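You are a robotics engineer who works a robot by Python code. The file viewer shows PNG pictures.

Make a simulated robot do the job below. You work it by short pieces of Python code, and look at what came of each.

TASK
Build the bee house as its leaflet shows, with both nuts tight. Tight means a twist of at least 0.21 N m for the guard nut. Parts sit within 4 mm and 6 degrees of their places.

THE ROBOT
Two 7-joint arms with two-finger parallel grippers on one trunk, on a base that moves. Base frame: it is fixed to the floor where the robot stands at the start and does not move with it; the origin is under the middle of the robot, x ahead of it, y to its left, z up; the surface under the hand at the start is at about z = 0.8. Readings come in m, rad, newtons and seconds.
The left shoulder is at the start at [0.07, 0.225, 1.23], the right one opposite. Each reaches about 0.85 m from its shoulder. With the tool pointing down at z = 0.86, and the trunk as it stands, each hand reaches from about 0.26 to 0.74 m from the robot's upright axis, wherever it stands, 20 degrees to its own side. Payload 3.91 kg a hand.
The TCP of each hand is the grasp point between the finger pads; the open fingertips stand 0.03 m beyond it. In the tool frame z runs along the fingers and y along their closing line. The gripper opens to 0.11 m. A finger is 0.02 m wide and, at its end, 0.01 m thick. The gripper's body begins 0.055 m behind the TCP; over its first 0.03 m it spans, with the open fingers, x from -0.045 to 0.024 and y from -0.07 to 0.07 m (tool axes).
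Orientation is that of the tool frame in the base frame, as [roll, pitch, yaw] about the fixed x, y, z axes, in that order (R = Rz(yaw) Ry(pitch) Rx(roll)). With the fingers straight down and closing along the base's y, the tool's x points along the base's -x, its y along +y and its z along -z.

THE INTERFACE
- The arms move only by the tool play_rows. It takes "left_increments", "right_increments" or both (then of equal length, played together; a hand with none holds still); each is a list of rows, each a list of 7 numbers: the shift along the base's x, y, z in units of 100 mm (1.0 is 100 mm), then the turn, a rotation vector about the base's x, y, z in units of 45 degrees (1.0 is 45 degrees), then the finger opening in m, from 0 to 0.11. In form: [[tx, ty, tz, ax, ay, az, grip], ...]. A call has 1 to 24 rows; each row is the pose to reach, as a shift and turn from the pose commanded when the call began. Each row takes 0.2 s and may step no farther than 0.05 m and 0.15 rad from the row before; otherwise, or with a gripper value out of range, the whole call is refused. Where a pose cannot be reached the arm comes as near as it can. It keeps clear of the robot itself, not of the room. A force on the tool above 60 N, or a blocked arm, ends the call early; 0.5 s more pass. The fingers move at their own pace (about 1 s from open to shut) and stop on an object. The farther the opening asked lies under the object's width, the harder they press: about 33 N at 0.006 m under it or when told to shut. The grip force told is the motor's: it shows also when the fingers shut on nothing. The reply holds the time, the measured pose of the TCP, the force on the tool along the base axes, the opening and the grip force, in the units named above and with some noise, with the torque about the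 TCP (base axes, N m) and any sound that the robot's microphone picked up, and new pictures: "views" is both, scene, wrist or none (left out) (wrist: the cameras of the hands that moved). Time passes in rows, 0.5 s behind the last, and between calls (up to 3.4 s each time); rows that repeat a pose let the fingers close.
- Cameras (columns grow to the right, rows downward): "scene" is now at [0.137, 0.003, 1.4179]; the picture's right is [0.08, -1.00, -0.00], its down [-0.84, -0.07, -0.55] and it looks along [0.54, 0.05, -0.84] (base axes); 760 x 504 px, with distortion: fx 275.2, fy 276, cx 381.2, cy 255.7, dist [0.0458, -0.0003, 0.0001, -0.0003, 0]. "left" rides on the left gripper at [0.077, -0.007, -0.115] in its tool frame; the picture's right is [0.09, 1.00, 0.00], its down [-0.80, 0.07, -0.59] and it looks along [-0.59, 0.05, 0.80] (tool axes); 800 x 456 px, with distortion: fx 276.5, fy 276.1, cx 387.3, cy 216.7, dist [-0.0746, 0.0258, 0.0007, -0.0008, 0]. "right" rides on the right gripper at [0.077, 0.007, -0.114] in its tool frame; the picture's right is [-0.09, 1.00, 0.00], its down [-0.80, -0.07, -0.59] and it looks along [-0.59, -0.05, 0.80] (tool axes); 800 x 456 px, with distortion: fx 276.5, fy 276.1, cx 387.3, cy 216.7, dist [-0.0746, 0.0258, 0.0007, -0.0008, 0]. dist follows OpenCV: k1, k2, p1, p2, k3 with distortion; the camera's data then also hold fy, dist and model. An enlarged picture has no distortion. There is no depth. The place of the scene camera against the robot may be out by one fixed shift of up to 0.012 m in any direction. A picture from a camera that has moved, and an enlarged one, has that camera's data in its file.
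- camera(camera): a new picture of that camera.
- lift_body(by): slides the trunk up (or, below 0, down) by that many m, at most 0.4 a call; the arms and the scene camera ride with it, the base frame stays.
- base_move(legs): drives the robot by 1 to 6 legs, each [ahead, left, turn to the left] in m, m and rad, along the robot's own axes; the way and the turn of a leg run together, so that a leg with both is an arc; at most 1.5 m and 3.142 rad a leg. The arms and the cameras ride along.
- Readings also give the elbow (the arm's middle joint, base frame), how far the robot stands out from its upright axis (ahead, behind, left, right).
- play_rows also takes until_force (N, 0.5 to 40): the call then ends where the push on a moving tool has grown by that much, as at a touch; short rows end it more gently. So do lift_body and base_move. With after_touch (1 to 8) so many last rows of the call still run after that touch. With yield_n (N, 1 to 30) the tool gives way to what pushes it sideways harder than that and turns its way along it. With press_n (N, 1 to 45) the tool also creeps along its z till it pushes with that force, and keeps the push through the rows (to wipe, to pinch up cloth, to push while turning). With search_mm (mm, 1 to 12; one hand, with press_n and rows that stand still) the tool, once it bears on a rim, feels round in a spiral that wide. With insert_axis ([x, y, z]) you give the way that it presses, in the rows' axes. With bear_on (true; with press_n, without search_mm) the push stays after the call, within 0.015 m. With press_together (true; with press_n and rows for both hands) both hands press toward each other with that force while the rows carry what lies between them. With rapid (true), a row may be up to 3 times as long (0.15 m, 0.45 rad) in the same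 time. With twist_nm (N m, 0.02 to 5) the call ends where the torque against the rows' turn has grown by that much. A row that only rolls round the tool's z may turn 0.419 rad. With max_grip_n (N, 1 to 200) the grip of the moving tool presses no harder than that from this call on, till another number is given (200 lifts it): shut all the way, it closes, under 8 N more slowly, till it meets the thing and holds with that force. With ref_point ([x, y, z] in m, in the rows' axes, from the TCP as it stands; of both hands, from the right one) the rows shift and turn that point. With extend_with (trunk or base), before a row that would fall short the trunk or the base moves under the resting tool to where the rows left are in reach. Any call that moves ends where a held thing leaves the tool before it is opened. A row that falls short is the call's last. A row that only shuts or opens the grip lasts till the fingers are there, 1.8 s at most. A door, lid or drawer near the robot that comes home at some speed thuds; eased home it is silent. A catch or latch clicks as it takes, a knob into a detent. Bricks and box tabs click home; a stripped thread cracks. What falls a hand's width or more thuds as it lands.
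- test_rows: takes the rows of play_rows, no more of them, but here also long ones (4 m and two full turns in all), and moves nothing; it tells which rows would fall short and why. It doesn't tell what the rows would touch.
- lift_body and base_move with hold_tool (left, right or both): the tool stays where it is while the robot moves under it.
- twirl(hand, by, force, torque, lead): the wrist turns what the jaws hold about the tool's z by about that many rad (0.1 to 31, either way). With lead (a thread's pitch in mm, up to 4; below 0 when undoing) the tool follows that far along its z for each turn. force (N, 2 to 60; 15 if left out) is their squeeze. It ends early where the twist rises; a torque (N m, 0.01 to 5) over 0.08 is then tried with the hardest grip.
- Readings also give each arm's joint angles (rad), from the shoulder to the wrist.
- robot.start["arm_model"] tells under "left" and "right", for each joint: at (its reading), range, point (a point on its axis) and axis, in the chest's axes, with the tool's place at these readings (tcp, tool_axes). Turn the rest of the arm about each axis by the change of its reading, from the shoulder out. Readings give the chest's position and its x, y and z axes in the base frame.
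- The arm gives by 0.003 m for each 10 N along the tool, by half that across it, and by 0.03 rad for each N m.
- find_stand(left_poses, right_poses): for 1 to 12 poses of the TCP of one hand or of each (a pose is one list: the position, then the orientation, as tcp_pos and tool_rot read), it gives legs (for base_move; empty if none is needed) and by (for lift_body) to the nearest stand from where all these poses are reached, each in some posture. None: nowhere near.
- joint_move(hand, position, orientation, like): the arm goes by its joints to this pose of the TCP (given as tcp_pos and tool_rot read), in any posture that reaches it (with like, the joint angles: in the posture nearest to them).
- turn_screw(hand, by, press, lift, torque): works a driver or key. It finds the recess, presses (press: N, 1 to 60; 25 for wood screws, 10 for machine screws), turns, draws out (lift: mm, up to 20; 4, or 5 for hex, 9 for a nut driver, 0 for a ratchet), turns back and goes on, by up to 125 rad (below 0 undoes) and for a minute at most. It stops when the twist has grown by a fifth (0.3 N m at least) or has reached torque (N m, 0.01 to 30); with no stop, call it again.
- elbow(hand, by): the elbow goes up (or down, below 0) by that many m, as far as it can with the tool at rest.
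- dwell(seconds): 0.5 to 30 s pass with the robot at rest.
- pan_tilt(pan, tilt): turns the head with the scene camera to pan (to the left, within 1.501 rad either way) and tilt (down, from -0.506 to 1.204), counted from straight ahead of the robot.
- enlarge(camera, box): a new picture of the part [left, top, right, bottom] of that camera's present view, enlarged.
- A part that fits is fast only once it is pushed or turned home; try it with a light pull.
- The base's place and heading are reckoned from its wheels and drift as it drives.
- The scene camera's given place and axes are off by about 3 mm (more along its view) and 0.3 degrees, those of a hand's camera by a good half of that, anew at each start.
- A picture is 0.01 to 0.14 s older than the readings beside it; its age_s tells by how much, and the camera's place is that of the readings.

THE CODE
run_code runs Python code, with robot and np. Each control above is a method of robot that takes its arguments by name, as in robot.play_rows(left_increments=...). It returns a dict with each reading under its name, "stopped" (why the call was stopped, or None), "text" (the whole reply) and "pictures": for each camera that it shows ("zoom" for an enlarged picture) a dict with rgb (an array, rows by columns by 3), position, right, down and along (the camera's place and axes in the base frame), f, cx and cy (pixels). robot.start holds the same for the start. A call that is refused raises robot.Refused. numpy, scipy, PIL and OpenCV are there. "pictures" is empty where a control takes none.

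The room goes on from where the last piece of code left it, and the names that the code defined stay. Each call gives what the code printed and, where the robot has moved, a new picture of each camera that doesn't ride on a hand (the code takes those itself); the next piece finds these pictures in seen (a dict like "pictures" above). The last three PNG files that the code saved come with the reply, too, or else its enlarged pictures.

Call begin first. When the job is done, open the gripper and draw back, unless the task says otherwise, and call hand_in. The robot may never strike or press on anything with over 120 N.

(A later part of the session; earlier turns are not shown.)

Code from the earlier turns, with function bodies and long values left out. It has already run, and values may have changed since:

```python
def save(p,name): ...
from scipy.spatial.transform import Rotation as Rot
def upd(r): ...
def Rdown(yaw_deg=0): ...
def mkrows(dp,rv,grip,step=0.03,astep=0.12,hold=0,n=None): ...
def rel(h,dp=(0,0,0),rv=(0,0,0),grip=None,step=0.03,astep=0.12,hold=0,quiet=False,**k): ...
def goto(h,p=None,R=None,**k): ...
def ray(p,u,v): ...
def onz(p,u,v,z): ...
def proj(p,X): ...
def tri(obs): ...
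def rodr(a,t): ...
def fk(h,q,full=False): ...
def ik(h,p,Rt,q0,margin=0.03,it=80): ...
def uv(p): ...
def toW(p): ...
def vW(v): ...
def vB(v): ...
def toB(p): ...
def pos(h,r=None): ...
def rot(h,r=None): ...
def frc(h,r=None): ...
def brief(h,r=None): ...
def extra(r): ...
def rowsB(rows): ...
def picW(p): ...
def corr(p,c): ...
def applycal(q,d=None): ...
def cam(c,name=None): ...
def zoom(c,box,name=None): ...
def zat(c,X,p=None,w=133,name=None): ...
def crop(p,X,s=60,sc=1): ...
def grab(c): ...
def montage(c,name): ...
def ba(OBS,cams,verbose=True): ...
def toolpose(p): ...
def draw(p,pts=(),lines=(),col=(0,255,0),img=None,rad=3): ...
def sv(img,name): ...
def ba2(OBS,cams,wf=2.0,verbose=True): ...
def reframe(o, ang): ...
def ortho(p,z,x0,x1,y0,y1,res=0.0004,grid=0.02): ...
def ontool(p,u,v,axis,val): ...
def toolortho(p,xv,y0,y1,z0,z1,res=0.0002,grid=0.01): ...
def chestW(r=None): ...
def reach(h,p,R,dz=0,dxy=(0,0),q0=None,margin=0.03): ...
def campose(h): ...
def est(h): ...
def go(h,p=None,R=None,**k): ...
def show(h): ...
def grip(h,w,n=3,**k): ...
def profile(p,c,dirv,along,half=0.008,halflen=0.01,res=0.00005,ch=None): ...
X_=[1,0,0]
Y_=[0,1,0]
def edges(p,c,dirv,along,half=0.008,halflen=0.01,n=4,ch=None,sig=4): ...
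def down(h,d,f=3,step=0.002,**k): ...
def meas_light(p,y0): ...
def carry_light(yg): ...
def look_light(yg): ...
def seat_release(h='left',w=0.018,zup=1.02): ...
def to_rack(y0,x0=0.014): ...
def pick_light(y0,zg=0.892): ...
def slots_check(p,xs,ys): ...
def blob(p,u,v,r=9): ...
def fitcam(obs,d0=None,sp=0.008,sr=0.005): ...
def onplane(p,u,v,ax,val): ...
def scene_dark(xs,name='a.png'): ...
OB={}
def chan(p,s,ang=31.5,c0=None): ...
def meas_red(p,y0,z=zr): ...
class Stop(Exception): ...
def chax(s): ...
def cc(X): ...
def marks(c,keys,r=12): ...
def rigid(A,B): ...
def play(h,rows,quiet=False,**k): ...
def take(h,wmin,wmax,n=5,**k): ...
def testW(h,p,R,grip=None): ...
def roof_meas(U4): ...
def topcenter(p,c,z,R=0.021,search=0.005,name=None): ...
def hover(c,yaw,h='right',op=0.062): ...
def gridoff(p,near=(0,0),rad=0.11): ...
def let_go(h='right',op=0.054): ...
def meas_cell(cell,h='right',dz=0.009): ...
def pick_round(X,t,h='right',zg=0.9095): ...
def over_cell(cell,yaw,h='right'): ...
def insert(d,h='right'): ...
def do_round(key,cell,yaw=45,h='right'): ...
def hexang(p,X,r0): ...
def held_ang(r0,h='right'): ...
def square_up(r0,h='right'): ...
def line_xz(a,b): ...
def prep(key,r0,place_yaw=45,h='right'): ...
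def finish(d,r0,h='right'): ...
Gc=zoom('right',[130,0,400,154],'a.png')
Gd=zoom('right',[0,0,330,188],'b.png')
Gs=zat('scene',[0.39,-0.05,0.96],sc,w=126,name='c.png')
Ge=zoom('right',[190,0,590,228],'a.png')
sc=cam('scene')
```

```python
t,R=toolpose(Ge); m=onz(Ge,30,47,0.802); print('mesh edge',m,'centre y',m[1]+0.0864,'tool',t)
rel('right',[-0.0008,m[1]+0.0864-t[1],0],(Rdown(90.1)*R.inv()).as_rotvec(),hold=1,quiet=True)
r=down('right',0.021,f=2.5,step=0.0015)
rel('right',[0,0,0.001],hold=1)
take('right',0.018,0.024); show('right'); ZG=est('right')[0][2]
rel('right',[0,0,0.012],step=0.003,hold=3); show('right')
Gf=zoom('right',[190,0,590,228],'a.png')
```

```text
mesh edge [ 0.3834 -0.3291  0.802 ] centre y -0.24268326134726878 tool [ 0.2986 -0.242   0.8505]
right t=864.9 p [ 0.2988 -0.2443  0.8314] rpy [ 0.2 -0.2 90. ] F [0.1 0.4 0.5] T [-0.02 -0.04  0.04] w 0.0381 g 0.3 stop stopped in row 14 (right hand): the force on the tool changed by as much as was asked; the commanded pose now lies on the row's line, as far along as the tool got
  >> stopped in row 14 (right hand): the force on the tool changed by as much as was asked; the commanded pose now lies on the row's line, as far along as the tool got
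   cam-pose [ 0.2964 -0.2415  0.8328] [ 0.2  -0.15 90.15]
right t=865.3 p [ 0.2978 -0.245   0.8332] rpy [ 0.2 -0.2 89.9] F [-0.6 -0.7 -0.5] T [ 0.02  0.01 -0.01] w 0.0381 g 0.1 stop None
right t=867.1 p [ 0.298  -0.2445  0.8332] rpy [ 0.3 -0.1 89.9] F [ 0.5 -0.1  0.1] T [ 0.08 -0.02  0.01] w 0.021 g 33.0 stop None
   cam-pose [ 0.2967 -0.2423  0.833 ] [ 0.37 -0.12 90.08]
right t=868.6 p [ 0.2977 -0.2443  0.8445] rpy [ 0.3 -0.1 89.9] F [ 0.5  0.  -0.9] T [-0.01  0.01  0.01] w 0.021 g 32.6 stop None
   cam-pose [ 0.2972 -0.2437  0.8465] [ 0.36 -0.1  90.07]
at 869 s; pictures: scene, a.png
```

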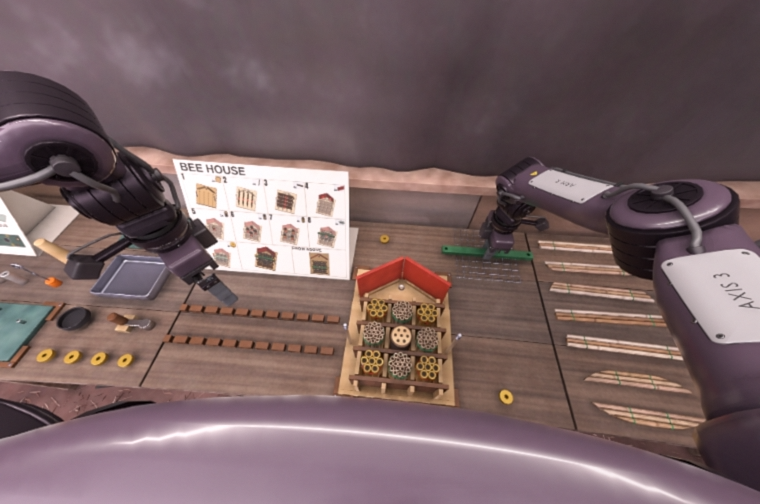

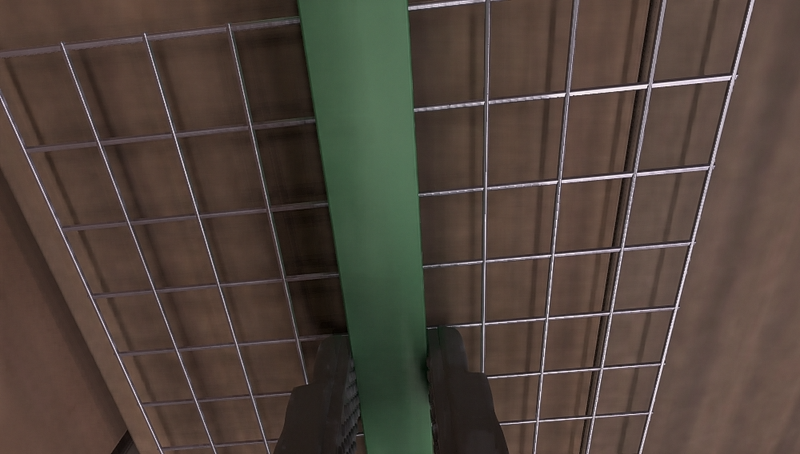

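```python
RG=Rot.from_euler('xyz',[0.37,-0.12,0],degrees=True)*Rdown(90)
rel('right',[-0.05,0,0.004],step=0.008,quiet=True)
go('right',[0.245,-0.243,1.0],step=0.012,quiet=True)
go('right',[0.05,-0.20,1.0],step=0.015,quiet=True)
r=upd(robot.lift_body(by=0.06)); brief('right')
go('right',[0.0,-0.001,1.03],RG,step=0.015,quiet=True)
go('right',[0.0,-0.001,0.986],RG,step=0.01,hold=2); show('right')
go('left',[-0.02,0.24,1.08],Rdown(-60),quiet=True)
go('left',[-0.02,0.20,1.02],Rdown(-60),hold=2); show('left')
p=cam('left','a.png'); La=zat('left',[0,0.1176,0.955],p,name='b.png')
sc=cam('scene'); Sa=zat('scene',[0,0,0.955],sc,w=140,name='c.png')
```

```text
right t=878.6 p [ 0.0509 -0.2021  1.0603] rpy [ 0.3 -0.1 89.9] F [-0.3 -0.2 -1.1] T [-0.01 -0.04  0.03] w 0.021 g 33.2 stop None
right t=884.0 p [ 0.001  -0.0026  0.9862] rpy [-0.4 -0.3 89.9] F [ 0.9  0.1 -1.4] T [-0.   -0.03  0.  ] w 0.021 g 33.3 stop None
   cam-pose [0.0003 0.0001 0.9852] [-0.32 -0.25 89.99]
left t=886.6 p [-0.0215  0.1991  1.0213] rpy [ -0.1   0.  -59.9] F [ 0.8 -0.1  0.2] T [-0.02  0.01 -0.01] w 0.1098 g 0.0 stop None
   cam-pose [-0.0221  0.1996  1.0203] [  0.04  -0.03 -60.09]
at 887 s; pictures: scene, a.png, b.png, c.png
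```

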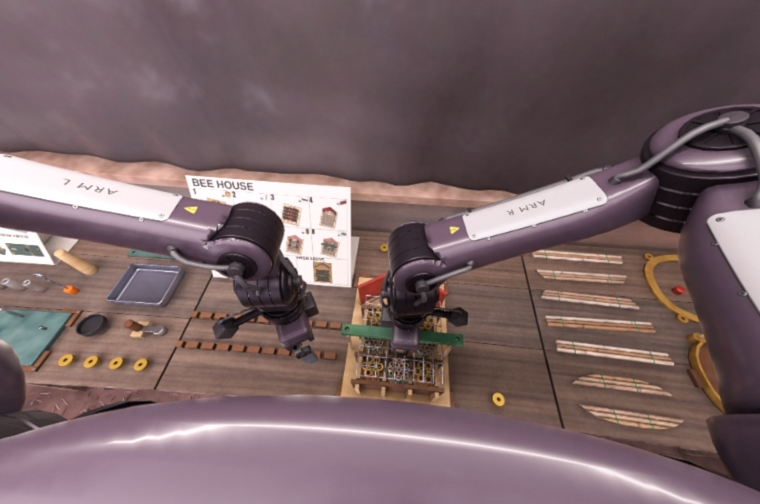

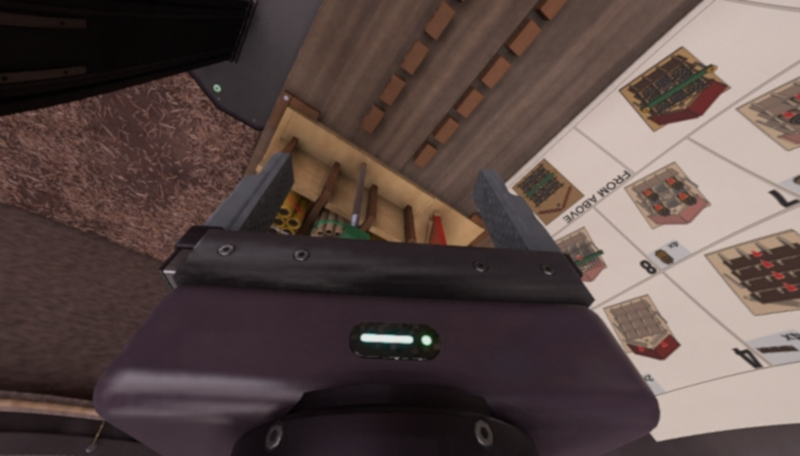

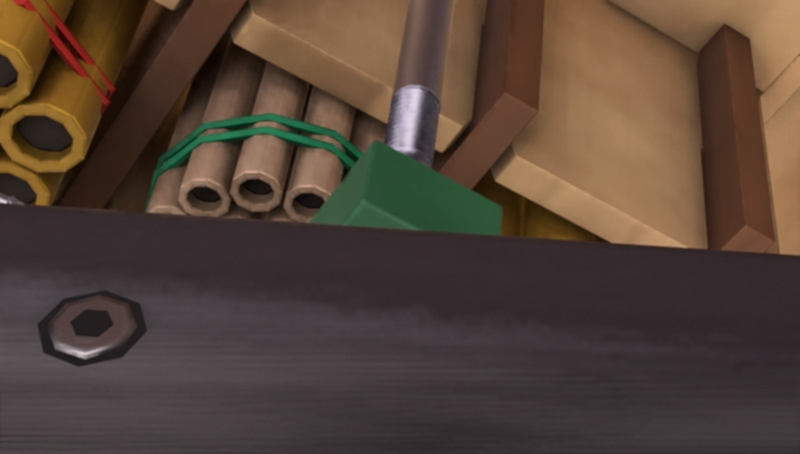

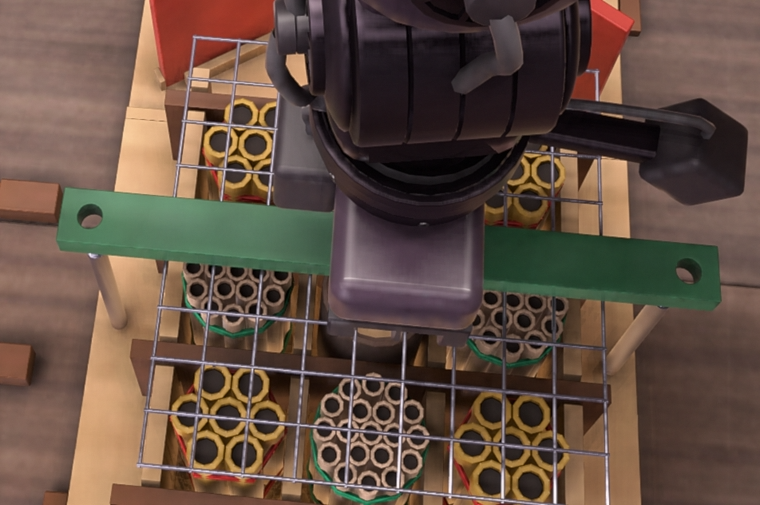

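```python
go('right',[0.02,-0.001,0.985],RG,step=0.01,hold=3); show('right')
def two(name):
    sc=cam('scene'); a=zat('scene',[0.005,0.1176,0.955],sc,w=63); b=zat('scene',[0.005,-0.1176,0.955],sc,w=63)
    sv(np.hstack([a['rgb'][52:452,180:580],b['rgb'][52:452,180:580]]),name); return a,b
Sl,Sr=two('a.png')
```

```text
right t=887.7 p [ 0.0212 -0.0031  0.9859] rpy [ 0.2 -0.2 89.9] F [-0.3 -0.7 -1.2] T [ 0.01  0.04 -0.01] w 0.021 g 33.5 stop None
   cam-pose [ 0.0185 -0.0007  0.9863] [ 0.23 -0.07 90.  ]
at 888 s; pictures: scene, a.png
```

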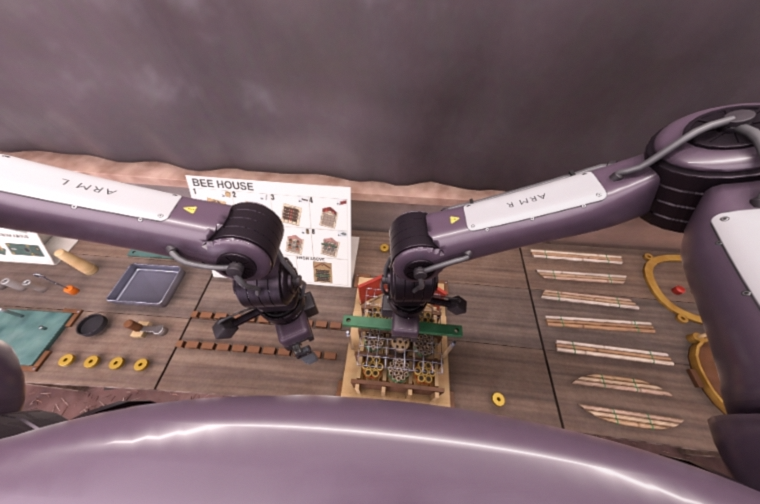

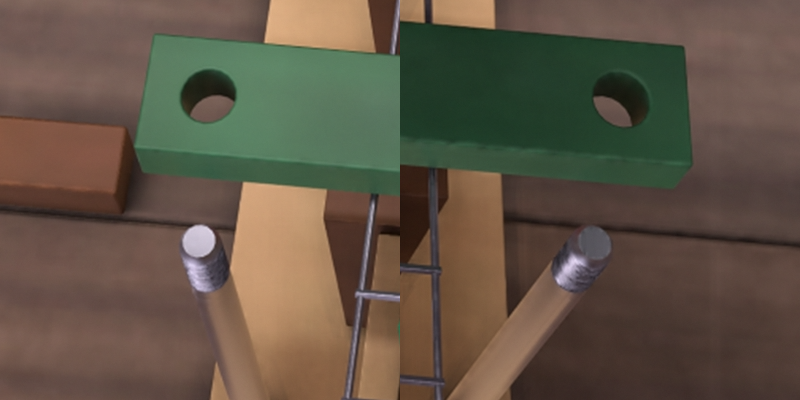

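```python
zt=est('right')[0][2]-0.0185
def px(p,u,v,z,side): return onz(p,u-(400 if side else 0)+180,v+52,z)
sl=px(Sl,199,242,0.9463,0); sr=px(Sr,594,243,0.9463,1); hl=px(Sl,208.5,96,zt,0); hr=px(Sr,621.5,99,zt,1)
print(sl,sr,hl,hr); dl=(sl-hl)[:2]; dr=(sr-hr)[:2]; print(dl*1000,dr*1000)
dm=(dl+dr)/2; dyaw=-(dl[0]-dr[0])/0.2352; print(dm,np.degrees(dyaw))
rel('right',[dm[0],dm[1],-0.003],[0,0,dyaw],step=0.005,hold=3); show('right')
Sl2,Sr2=two('a.png')
p=cam('left'); La=zat('left',[0,0.1176,0.945],p,name='b.png')
```

```text
[0.0001 0.1178 0.9463] [ 0.0001 -0.1181  0.9463] [0.0204 0.117  0.9676] [ 0.0197 -0.1193  0.9676]
[-20.319   0.753] [-19.633    1.2295]
[-0.02   0.001] 0.16710191674521804
right t=889.4 p [ 0.0004 -0.0008  0.9816] rpy [ 0.2 -0.1 89.9] F [-0.7  0.  -0.7] T [-0.02 -0.03 -0.04] w 0.021 g 32.4 stop None
   cam-pose [0.0004 0.     0.9818] [ 0.27 -0.2  89.89]
at 889 s; pictures: scene, a.png, b.png
```

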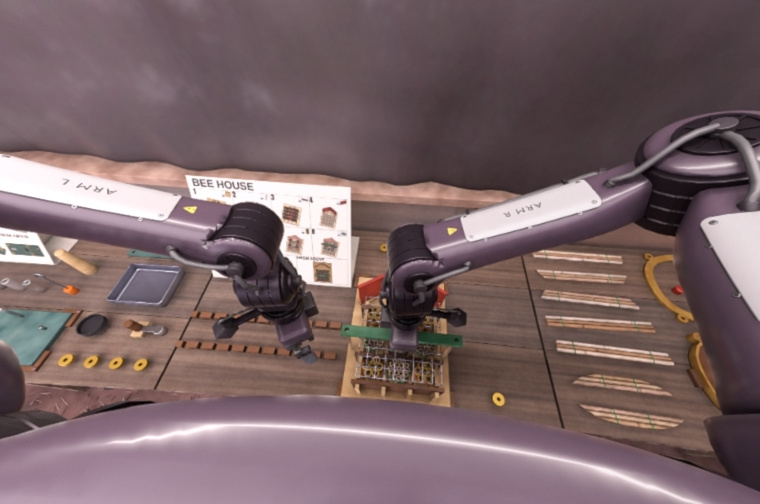

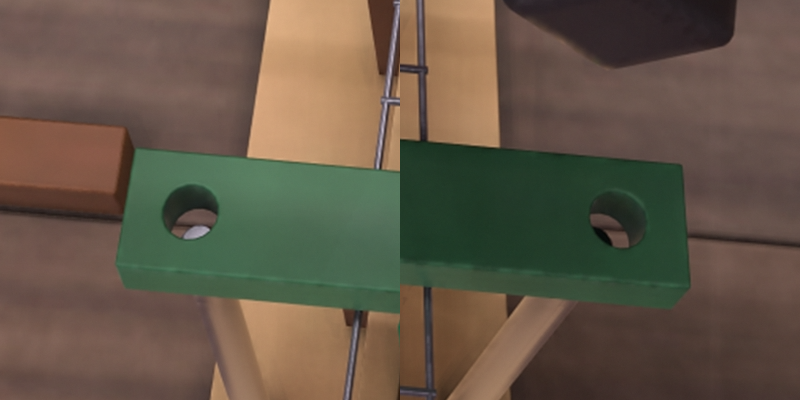

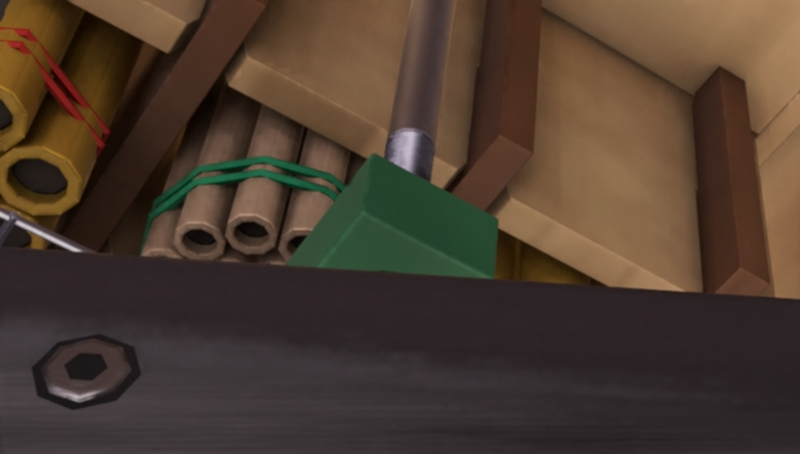

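```python
zt=est('right')[0][2]-0.0185
hl=px(Sl2,190.5,212,zt,0); hr=px(Sr2,618,219,zt,1); dl=(sl-hl)[:2]; dr=(sr-hr)[:2]; print(dl*1000,dr*1000)
dm=(dl+dr)/2; dyaw=-(dl[0]-dr[0])/0.2352
rel('right',[dm[0],dm[1],0],[0,0,dyaw],hold=2,quiet=True)
r=down('right',0.02,f=2.5,step=0.001)
two('a.png');
```

```text
[-0.1329  0.1552] [0.5367 0.4147]
right t=894.6 p [ 0.0001 -0.0004  0.9622] rpy [ 0.2 -0.2 89.9] F [ 1.1 -0.7 -1.5] T [-0.04 -0.05  0.02] w 0.021 g 33.3 stop None
   cam-pose [-0.0012  0.001   0.9621] [ 0.22 -0.06 90.  ]
at 895 s; pictures: scene, a.png
```

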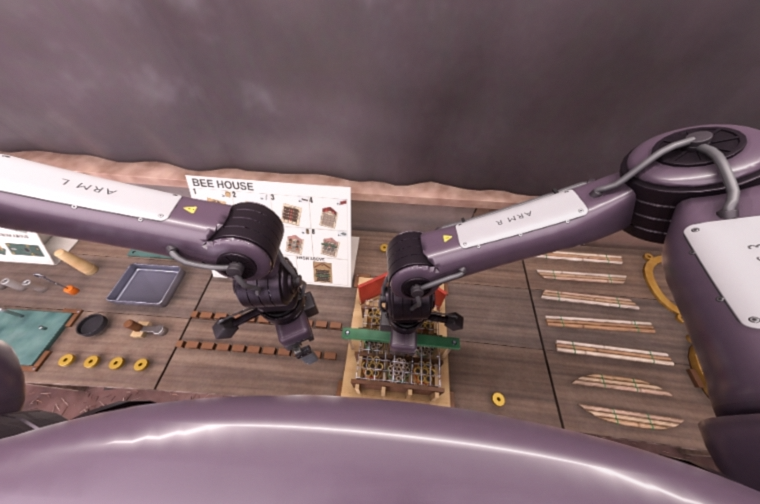

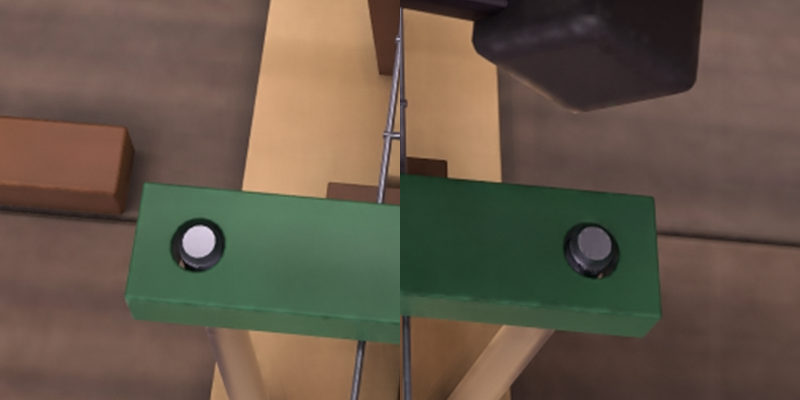

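```python
r=down('right',0.02,f=4,step=0.001)
if r['stopped'] and est('right')[0][2]<0.952:
    grip('right',0.032)
    rel('right',[0,0,0.03],step=0.006,quiet=True)
    go('right',[0,0,1.03],quiet=True)
    go('right',[0.0,-0.10,1.03],Rdown(90),grip=0.06,hold=2)
    p=cam('right','b.png'); zat('right',[0,-0.1176,0.94],p,name='c.png')
    two('a.png')
```

```text
right t=898.7 p [ 0.0006 -0.0017  0.9474] rpy [ 0.2 -0.1 89.9] F [-0.6  0.6 -0.5] T [-0.01 -0.01  0.04] w 0.021 g 33.2 stop stopped in row 18 (right hand): the force on the tool changed by as much as was asked; the commanded pose now lies on the row's line, as far along as the tool got
  >> stopped in row 18 (right hand): the force on the tool changed by as much as was asked; the commanded pose now lies on the row's line, as far along as the tool got
   cam-pose [-0.0001  0.0019  0.947 ] [ 0.26 -0.12 89.98]
right t=900.1 p [ 0.0006 -0.0019  0.9469] rpy [ 0.3 -0.1 89.9] F [0.6 0.2 0.2] T [ 0.01  0.02 -0.01] w 0.0322 g 0.0 stop None
right t=903.8 p [ 0.0001 -0.102   1.0286] rpy [-0.1 -0.2 89.9] F [-0.3  0.5 -0.1] T [-0.01 -0.   -0.01] w 0.0599 g 0.1 stop None
at 904 s; pictures: scene, b.png, c.png, a.png
```

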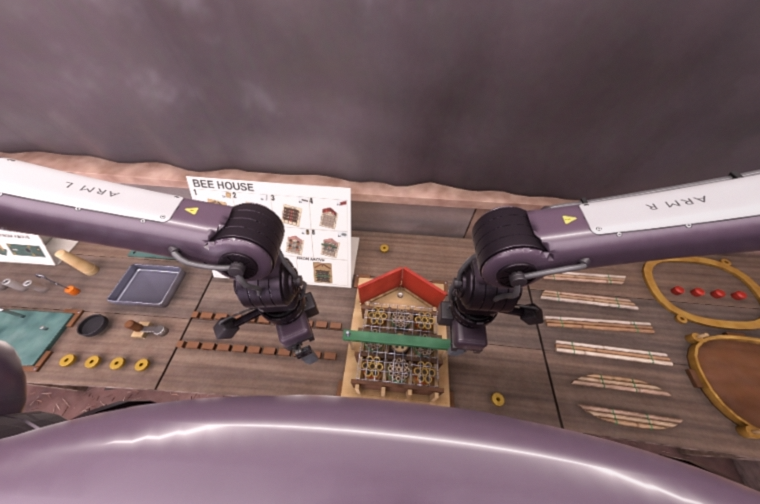

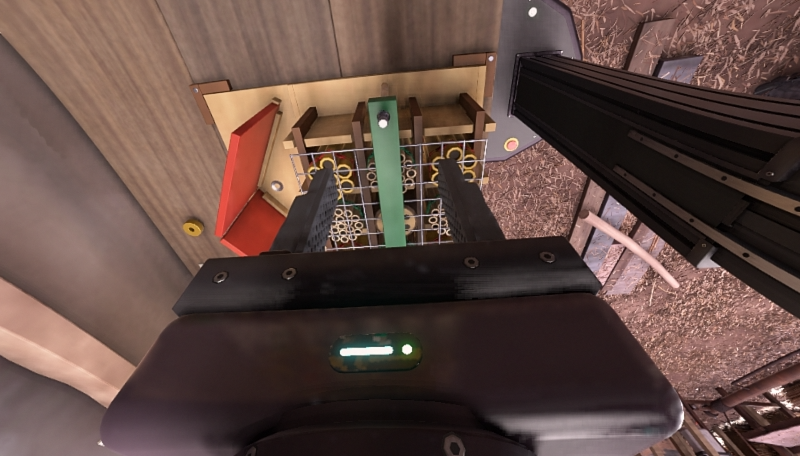

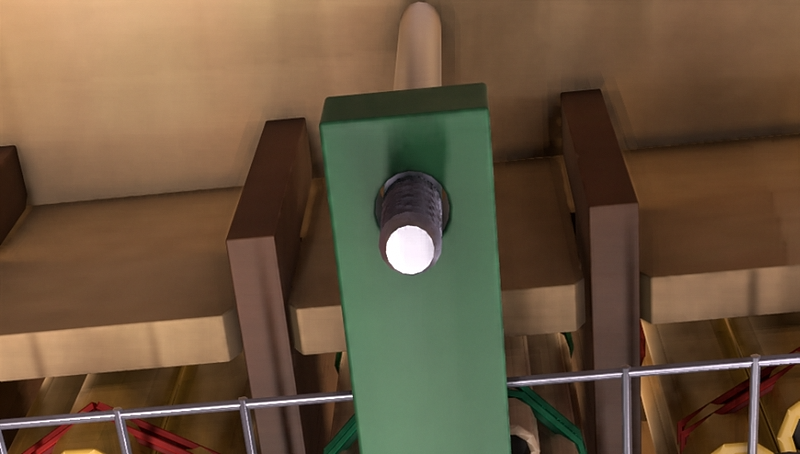

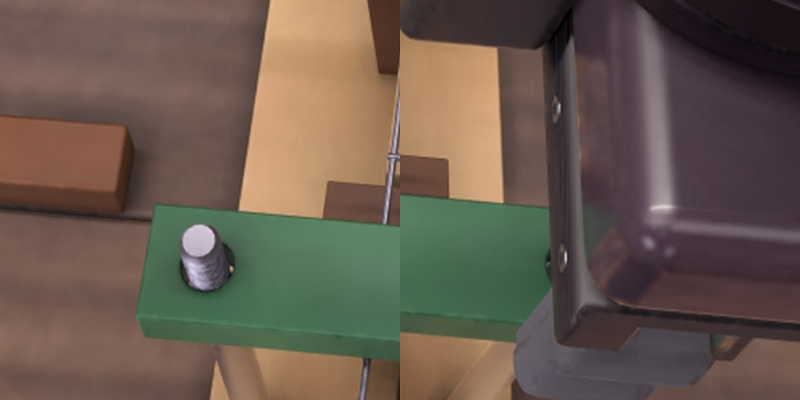

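```python
go('left',[0.03,0.35,1.10],Rdown(-40),quiet=True)
r=upd(robot.lift_body(by=0.05))
go('right',[-0.0826,-0.2442,1.03],Rdown(90),grip=0.045,quiet=True)
go('right',[-0.0826,-0.2442,0.88],Rdown(90),step=0.02,hold=3); show('right')
p=cam('right'); Na=zat('right',OB['nut'],p,name='a.png')
go('right',[-0.0826,-0.2442,0.88],Rdown(150),step=0.02,hold=3); show('right')
p=cam('right'); Nb=zat('right',OB['nut'],p,name='b.png')
```

```text
right t=911.1 p [-0.0819 -0.2455  0.8779] rpy [-0.1 -0.2 89.9] F [-0.4  0.3 -0.3] T [0.02 0.01 0.  ] w 0.0453 g 0.0 stop None
   cam-pose [-0.0819 -0.244   0.8787] [ 0.03 -0.23 89.88]
right t=913.6 p [-0.0833 -0.2444  0.8805] rpy [  0.1   0.1 150.1] F [ 0.2 -0.3  0.4] T [0.   0.02 0.01] w 0.0453 g 0.1 stop None
   cam-pose [-0.0846 -0.2427  0.8813] [  0.02   0.14 150.06]
at 914 s; pictures: scene, a.png, b.png
```

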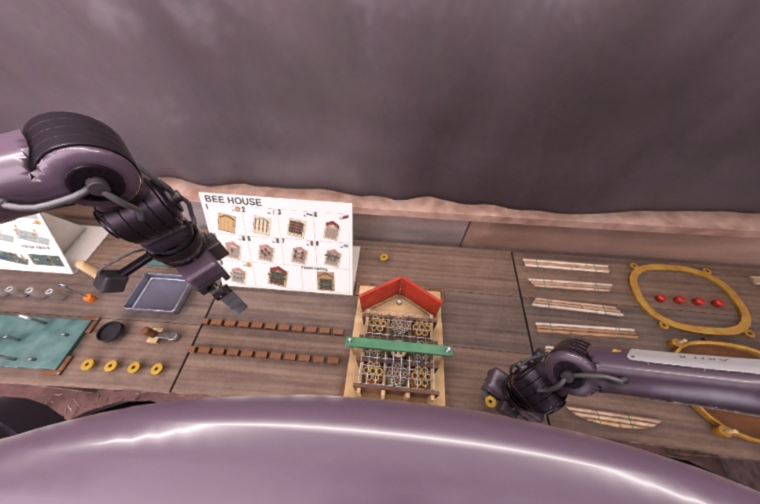

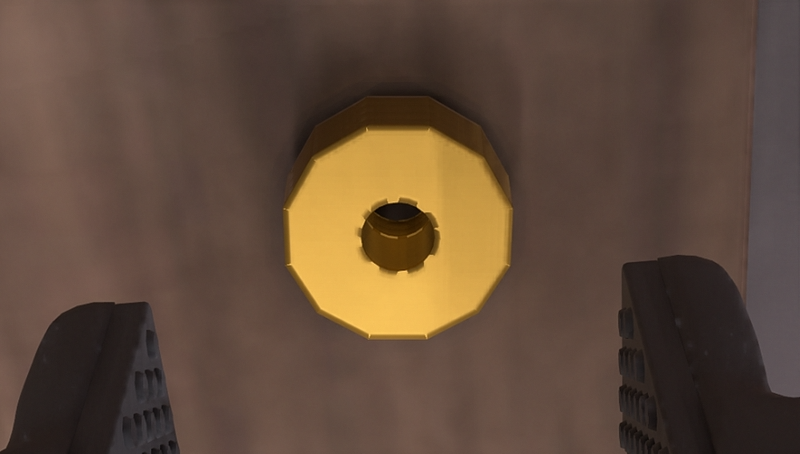

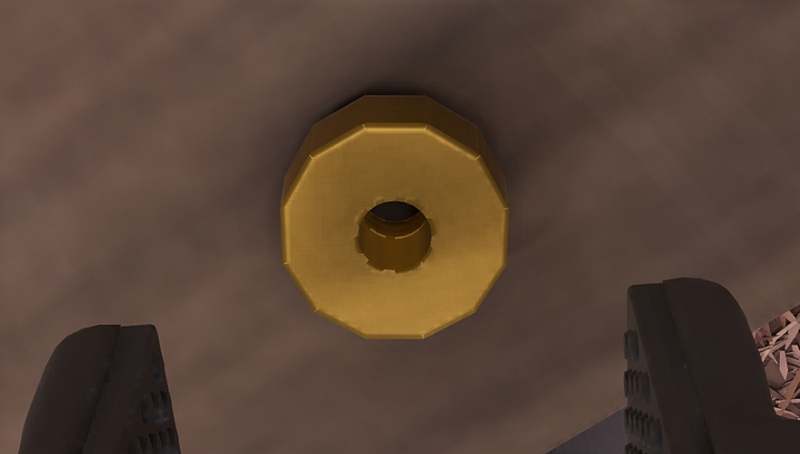

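```python
Xn,e=tri([(Na,398,236),(Nb,394,236)]); print(Xn,e)
zn=0.812
for z in (0.810,0.812,0.814):
    a=onz(Na,398,126,z); b=onz(Na,398,96,0.80); print(z,a,b,'width',np.linalg.norm(onz(Na,283,236,z)-onz(Na,513,236,z)))
v=onz(Na,431,127,zn)-onz(Na,366,126,zn); print('flat dir',np.degrees(np.arctan2(v[1],v[0])))
v=onz(Na,427,338,zn)-onz(Na,370,338,zn); print('flat dir',np.degrees(np.arctan2(v[1],v[0])))
```

```text
[-0.0825 -0.2435  0.8154] [0.22, 0.22]
0.81 [-0.0835 -0.2549  0.81  ] [-0.0835 -0.255   0.8   ] width 0.027801323804785453
0.812 [-0.0835 -0.2556  0.812 ] [-0.0835 -0.255   0.8   ] width 0.02749917152698024
0.814 [-0.0836 -0.2564  0.814 ] [-0.0835 -0.255   0.8   ] width 0.027197019249175072
flat dir 173.85099181976037
flat dir 174.74931537606113
at 914 s; pictures: none, as the robot has not moved
```

```python
go('right',[-0.0832,-0.2425,0.85],Rdown(144.3),grip=0.042,hold=1,quiet=True)
go('right',[-0.0832,-0.2425,0.838],Rdown(144.3),step=0.004,hold=1); show('right')
r=down('right',0.014,f=2.5,step=0.001); zb=est('right')[0][2]; print('touch',zb)
rel('right',[0,0,0.003],hold=2)
take('right',0.025,0.030,max_grip_n=15)
grip('right',0.038)
rel('right',rv=[0,0,np.pi/2],hold=2); show('right')
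take('right',0.025,0.030,max_grip_n=200); show('right'); ZN=est('right')[0][2]
rel('right',[0,0,0.02],step=0.005,hold=2)
p=cam('right'); t,R=toolpose(p); Nc=zoom('right',[320,130,453,206],'a.png')
```

```text
right t=915.8 p [-0.0829 -0.2416  0.8382] rpy [ -0.4   0.  144.3] F [ 0.3 -0.2 -0.4] T [ 0.01 -0.02  0.  ] w 0.0417 g 0.1 stop None
   cam-pose [-0.0843 -0.2427  0.8369] [ -0.45   0.12 144.43]
right t=918.2 p [-0.0808 -0.243   0.8298] rpy [ -0.3   0.2 144.4] F [ 0.5 -0.9  1.8] T [-0.01  0.01  0.03] w 0.0423 g 0.3 stop stopped in row 9 (right hand): the force on the tool changed by as much as was asked; the commanded pose now lies on the row's line, as far along as the tool got
  >> stopped in row 9 (right hand): the force on the tool changed by as much as was asked; the commanded pose now lies on the row's line, as far along as the tool got
   cam-pose [-0.0845 -0.2428  0.8301] [ -0.33   0.14 144.48]
touch 0.8299281381387956
right t=918.8 p [-0.0809 -0.2413  0.8333] rpy [ -0.4   0.1 144.3] F [-0.1 -1.7  0. ] T [ 0.05 -0.02  0.  ] w 0.0419 g 0.0 stop None
right t=921.2 p [-0.081  -0.2409  0.8338] rpy [ -0.3  -0.1 144.2] F [ 0.2 -1.2  0. ] T [ 0.02 -0.01  0.01] w 0.0272 g 12.9 stop None
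right t=922.4 p [-0.081  -0.2418  0.8334] rpy [ -0.2  -0.1 144.2] F [-0.7 -0.7  0.3] T [-0.01 -0.01  0.  ] w 0.0382 g 0.1 stop None
right t=925.7 p [-0.0807 -0.2414  0.8338] rpy [  -0.4   -0.3 -125.6] F [ 1.  -0.3  0.1] T [-0.02 -0.01 -0.02] w 0.0382 g 0.1 stop None
   cam-pose [-0.0838 -0.2455  0.8339] [  -0.52   -0.21 -125.41]
right t=927.3 p [-0.0809 -0.2412  0.8334] rpy [  -0.1    0.1 -125.5] F [-0.1 -0.1  0. ] T [0.02 0.   0.  ] w 0.0268 g 32.8 stop None
   cam-pose [-0.0837 -0.2446  0.8344] [  -0.04   -0.04 -125.46]
right t=928.6 p [-0.082  -0.2438  0.8527] rpy [  -0.     0.1 -125.5] F [ 0.5  0.4 -0.6] T [ 0.   -0.02 -0.02] w 0.0268 g 33.6 stop None
at 929 s; pictures: scene, a.png
```

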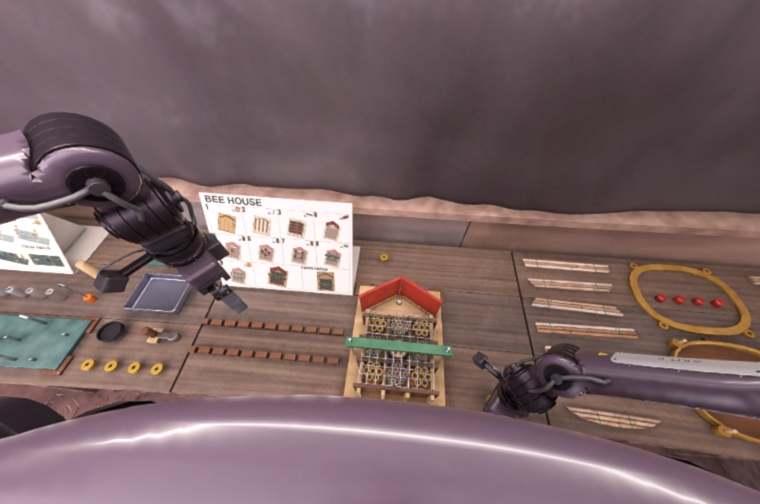

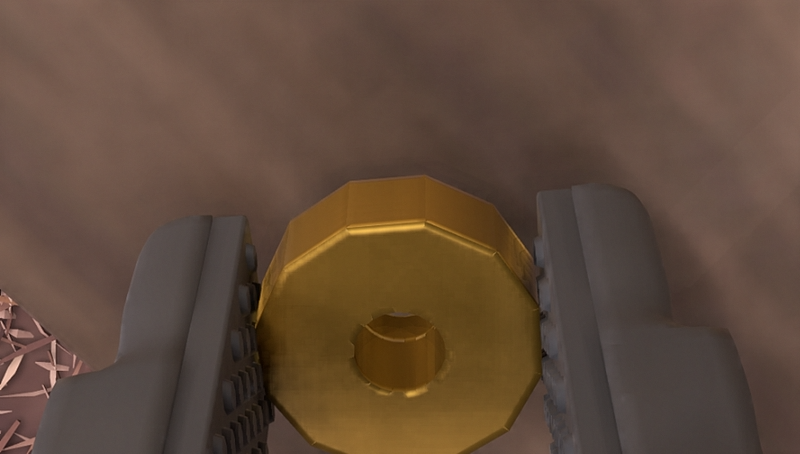

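```python
print('nut in tool',ontool(Nc,398,354,2,0.023),ontool(Nc,387,178,2,0.034),ontool(Nc,387,224,2,0.023))
YW=234.5; ex=Rdown(YW).apply([1,0,0])
go('right',[-0.083,-0.243,1.0],step=0.015,quiet=True)
SRp=np.array([0,-0.1176,0.9463])
go('right',SRp-0.024*ex+[0,0,0.06],Rdown(YW),step=0.015,quiet=True)
go('right',SRp-0.024*ex+[0,0,0.038],Rdown(YW),step=0.008,hold=3); show('right')
Nd=zoom('right',[320,110,453,186],'a.png')
```

```text
nut in tool [-0.003  -0.0005  0.023 ] [ 0.0106 -0.0004  0.034 ] [ 0.0109 -0.0003  0.023 ]
right t=935.3 p [-0.012  -0.1369  0.9848] rpy [  -0.1    0.1 -125.5] F [-0.4 -0.2 -0.5] T [0.01 0.03 0.  ] w 0.0268 g 33.3 stop None
   cam-pose [-0.0148 -0.1382  0.9845] [  -0.1    -0.06 -125.55]
at 935 s; pictures: scene, a.png
```

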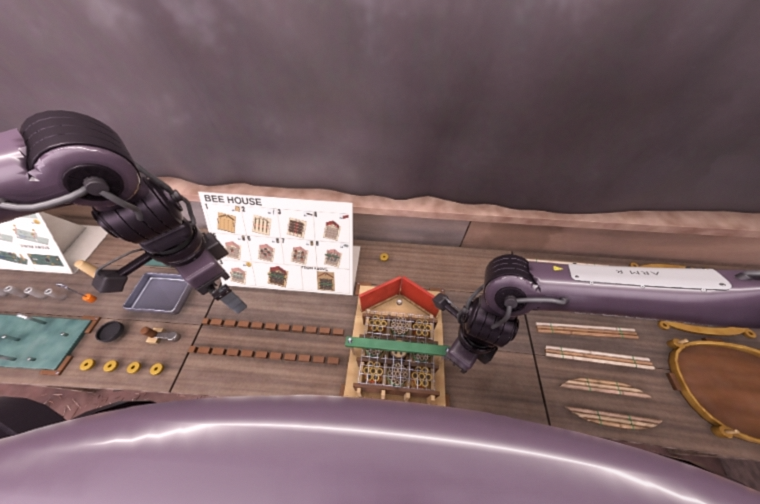

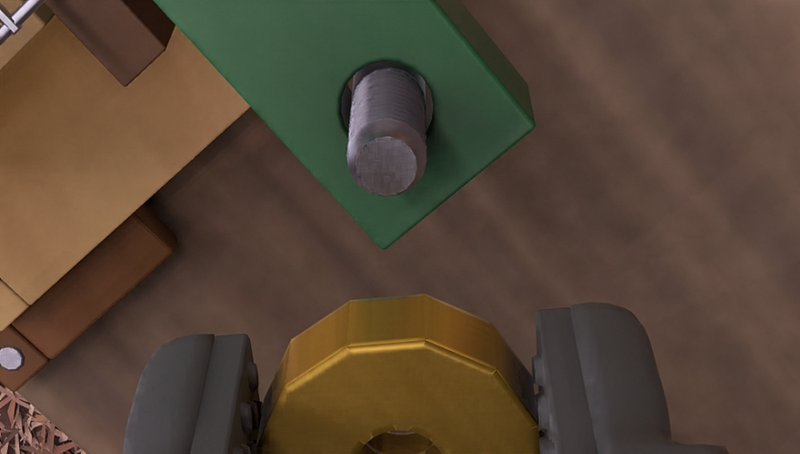

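```python
print('tips',ontool(Nc,247,216,2,0.03),ontool(Nc,537,191,2,0.03))
print('nut sides',ontool(Nc,257,327,2,0.023),ontool(Nc,541,316,2,0.023))
t,R=toolpose(Nd); print('stud',onz(Nd,386,166,0.9463),ontool(Nd,386,166,2,t[2]-0.9463),'dia',np.linalg.norm(onz(Nd,355,166,0.9463)-onz(Nd,417,166,0.9463)))
print('bar top hole',ontool(Nd,387,103,2,t[2]-0.9285))
sc=cam('scene'); zat('scene',pos('right')+[0,0,-0.03],sc,w=70,name='a.png');
```

```text
tips [ 0.0097 -0.0141  0.03  ] [0.0098 0.0141 0.03  ]
nut sides [ 0.0012 -0.0139  0.023 ] [-0.      0.0136  0.023 ]
stud [-0.0013 -0.1203  0.9463] [0.0224 0.0006 0.0382] dia 0.006031990777993641
bar top hole [0.0228 0.0006 0.056 ]
at 935 s; pictures: a.png
```

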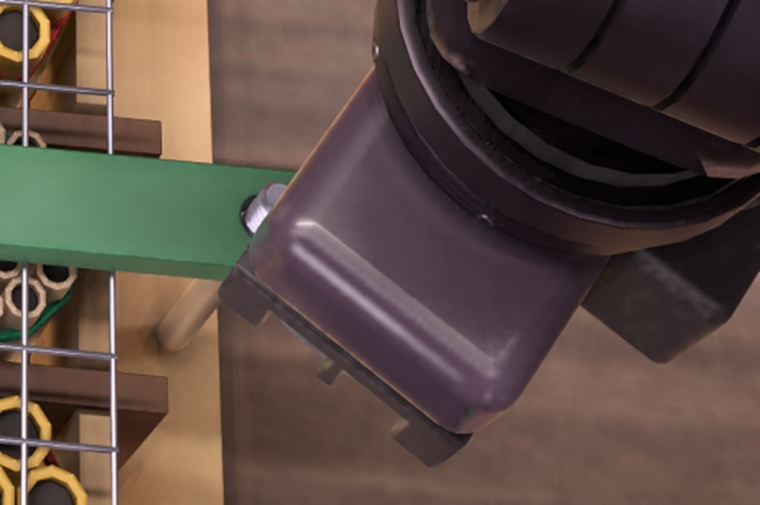

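```python
rel('right',0.0224*ex+[0,0,0.036],step=0.012,hold=2,quiet=True)
def stud_in_tool(h,S0,name=None):
    p=cam(h); z=zat(h,S0,p); t,R=toolpose(z)
    return z,t,R
ims=[];ZZ=[]
for k in range(4):
    z,t,R=stud_in_tool('right',SRp); ZZ.append((z,pos('right')))
    im,uv0=crop(z,SRp,100); ims.append(im); ZZ[-1]+=(uv0,)
    print(k,pos('right'),t,(R*Rdown(0).inv()).as_euler('xyz',degrees=True).round(2))
    if k<3: rel('right',rv=[0,0,-np.radians(60)],hold=3,quiet=True)
sv(np.hstack(ims),'a.png')
```

```text
0 [-0.0004 -0.1181  1.0197] [-0.0016 -0.1191  1.0202] [  -0.08    0.07 -125.6 ]
1 [-0.001  -0.1178  1.0196] [-0.0031 -0.119   1.0201] [  0.15  -0.13 174.79]
2 [-0.0005 -0.1187  1.0198] [-0.0015 -0.1167  1.0201] [ -0.13   0.03 114.57]
3 [ 0.0001 -0.1177  1.0193] [ 0.0014 -0.116   1.0191] [-0.08  0.14 54.66]
at 944 s; pictures: scene, a.png
```

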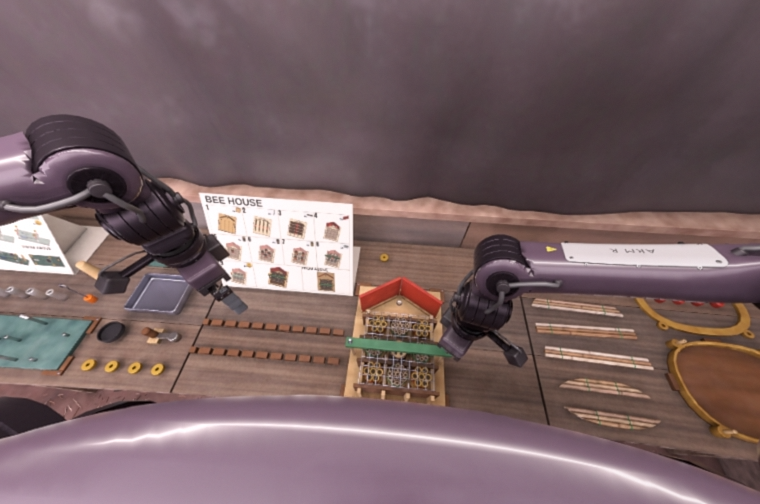

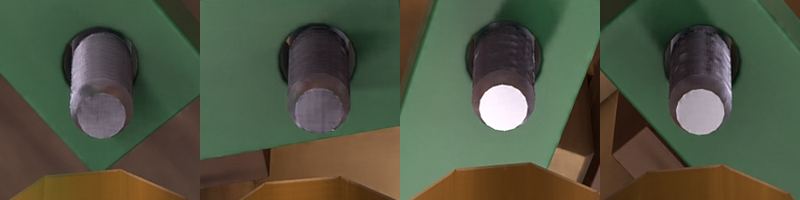

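```python
for (z,pp,uv0),q in zip(ZZ,[(101,116),(119,110),(103,107),(100,112)]):
    t,R=toolpose(z); print(ontool(z,q[0]+uv0[0],q[1]+uv0[1],2,t[2]-0.9463)*1000, onz(z,q[0]+uv0[0],q[1]+uv0[1],0.9463)*1000)
```

```text
[-0.0258  0.5143 73.9212] [  -1.2094 -119.2413  946.3   ]
[ 1.7254  0.4126 73.7705] [  -1.643  -119.6954  946.3   ]
[ 0.4366 -0.4795 73.78  ] [  -0.6683 -116.8794  946.3   ]
[ 0.3987  0.1217 72.8305] [   1.0195 -116.4742  946.3   ]
at 944 s; pictures: none, as the robot has not moved
```

```python
go('right',[-0.04,-0.24,1.0],Rdown(144.3),step=0.015,quiet=True)
go('right',[-0.04,-0.24,0.842],Rdown(144.3),step=0.015,hold=1,quiet=True)
down('right',0.014,f=2.5,step=0.001)
grip('right',0.036)
Nc=zoom('right',[320,130,453,206],'b.png')
```

```text
right t=953.0 p [-0.0408 -0.2398  0.8329] rpy [ -0.   -0.2 144.1] F [ 1.4  0.1 -1.1] T [-0.   -0.03 -0.01] w 0.0268 g 32.9 stop stopped in row 11 (right hand): the force on the tool changed by as much as was asked; the commanded pose now lies on the row's line, as far along as the tool got
  >> stopped in row 11 (right hand): the force on the tool changed by as much as was asked; the commanded pose now lies on the row's line, as far along as the tool got
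   cam-pose [-0.0421 -0.2395  0.8343] [ -0.19   0.05 144.17]
right t=954.1 p [-0.04   -0.2396  0.8333] rpy [ -0.   -0.2 144.1] F [ 0.7 -1.2  0.8] T [-0.01  0.02  0.  ] w 0.0358 g 0.1 stop None
at 954 s; pictures: scene, b.png
```

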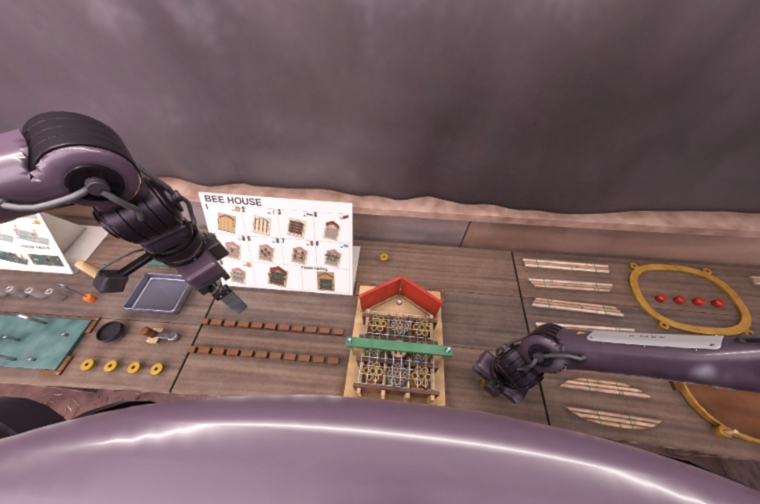

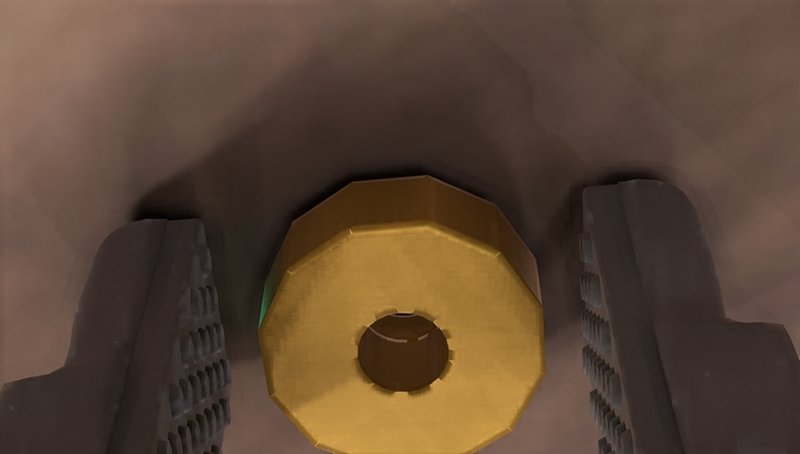

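```python
ex=Rdown(144.3).apply([1,0,0])
rel('right',-0.0032*ex+[0,0,0.0],hold=3)
take('right',0.025,0.030); show('right')
rel('right',[0,0,0.02],step=0.005,hold=2)
Nc=zoom('right',[320,130,453,206],'a.png')
```

```text
right t=955.1 p [-0.0427 -0.2385  0.8315] rpy [ -0.   -0.2 144.1] F [ 0.4 -0.2 -0.3] T [ 0.03 -0.02  0.02] w 0.0358 g 0.1 stop None
right t=956.7 p [-0.0431 -0.2382  0.8343] rpy [  0.   -0.1 144.2] F [ 0.4 -0.2  0.3] T [-0.01 -0.01 -0.01] w 0.0268 g 33.0 stop None
   cam-pose [-0.0438 -0.237   0.8343] [ -0.02  -0.09 144.16]
right t=958.0 p [-0.041  -0.2384  0.8534] rpy [ -0.1  -0.1 144.1] F [ 1.  -0.5 -1.8] T [-0.01  0.01  0.01] w 0.0268 g 33.1 stop None
at 958 s; pictures: scene, a.png
```

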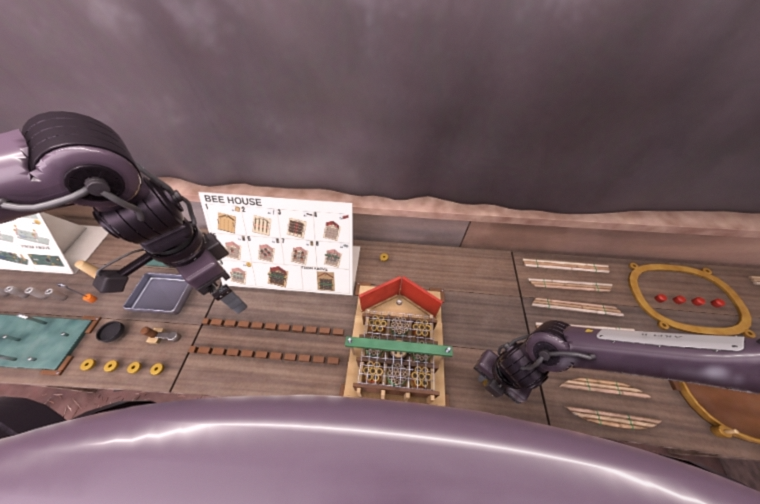

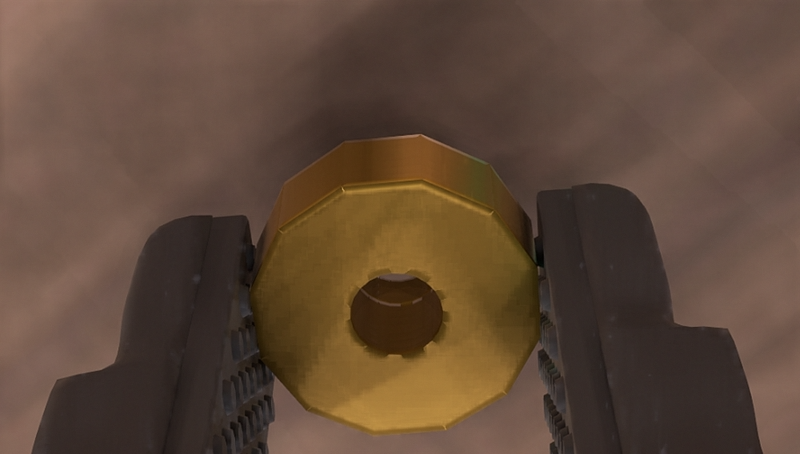

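```python
NC=ontool(Nc,396,312,2,0.0232); print('nut in tool',NC,ontool(Nc,381,138,2,0.034))
YW=250; ex=Rdown(YW).apply([1,0,0]); ey=Rdown(YW).apply([0,1,0])
go('right',[-0.04,-0.24,1.0],step=0.015,quiet=True)
go('right',SRp-0.020*ex+[0,0,0.06],Rdown(YW),step=0.015,quiet=True)
go('right',SRp-0.020*ex+[0,0,0.038],Rdown(YW),step=0.008,hold=3); show('right')
Nd=zoom('right',[320,110,453,186],'a.png')
```

```text
nut in tool [ 0.0015 -0.0003  0.0232] [ 0.0148 -0.0006  0.034 ]
right t=965.4 p [-0.0067 -0.1367  0.9831] rpy [  -0.    -0.2 -110.1] F [-0.3  0.3 -0.8] T [ 0.   -0.01  0.01] w 0.0268 g 33.4 stop None
   cam-pose [-0.007  -0.1378  0.985 ] [   0.07   -0.04 -110.1 ]
at 965 s; pictures: scene, a.png
```

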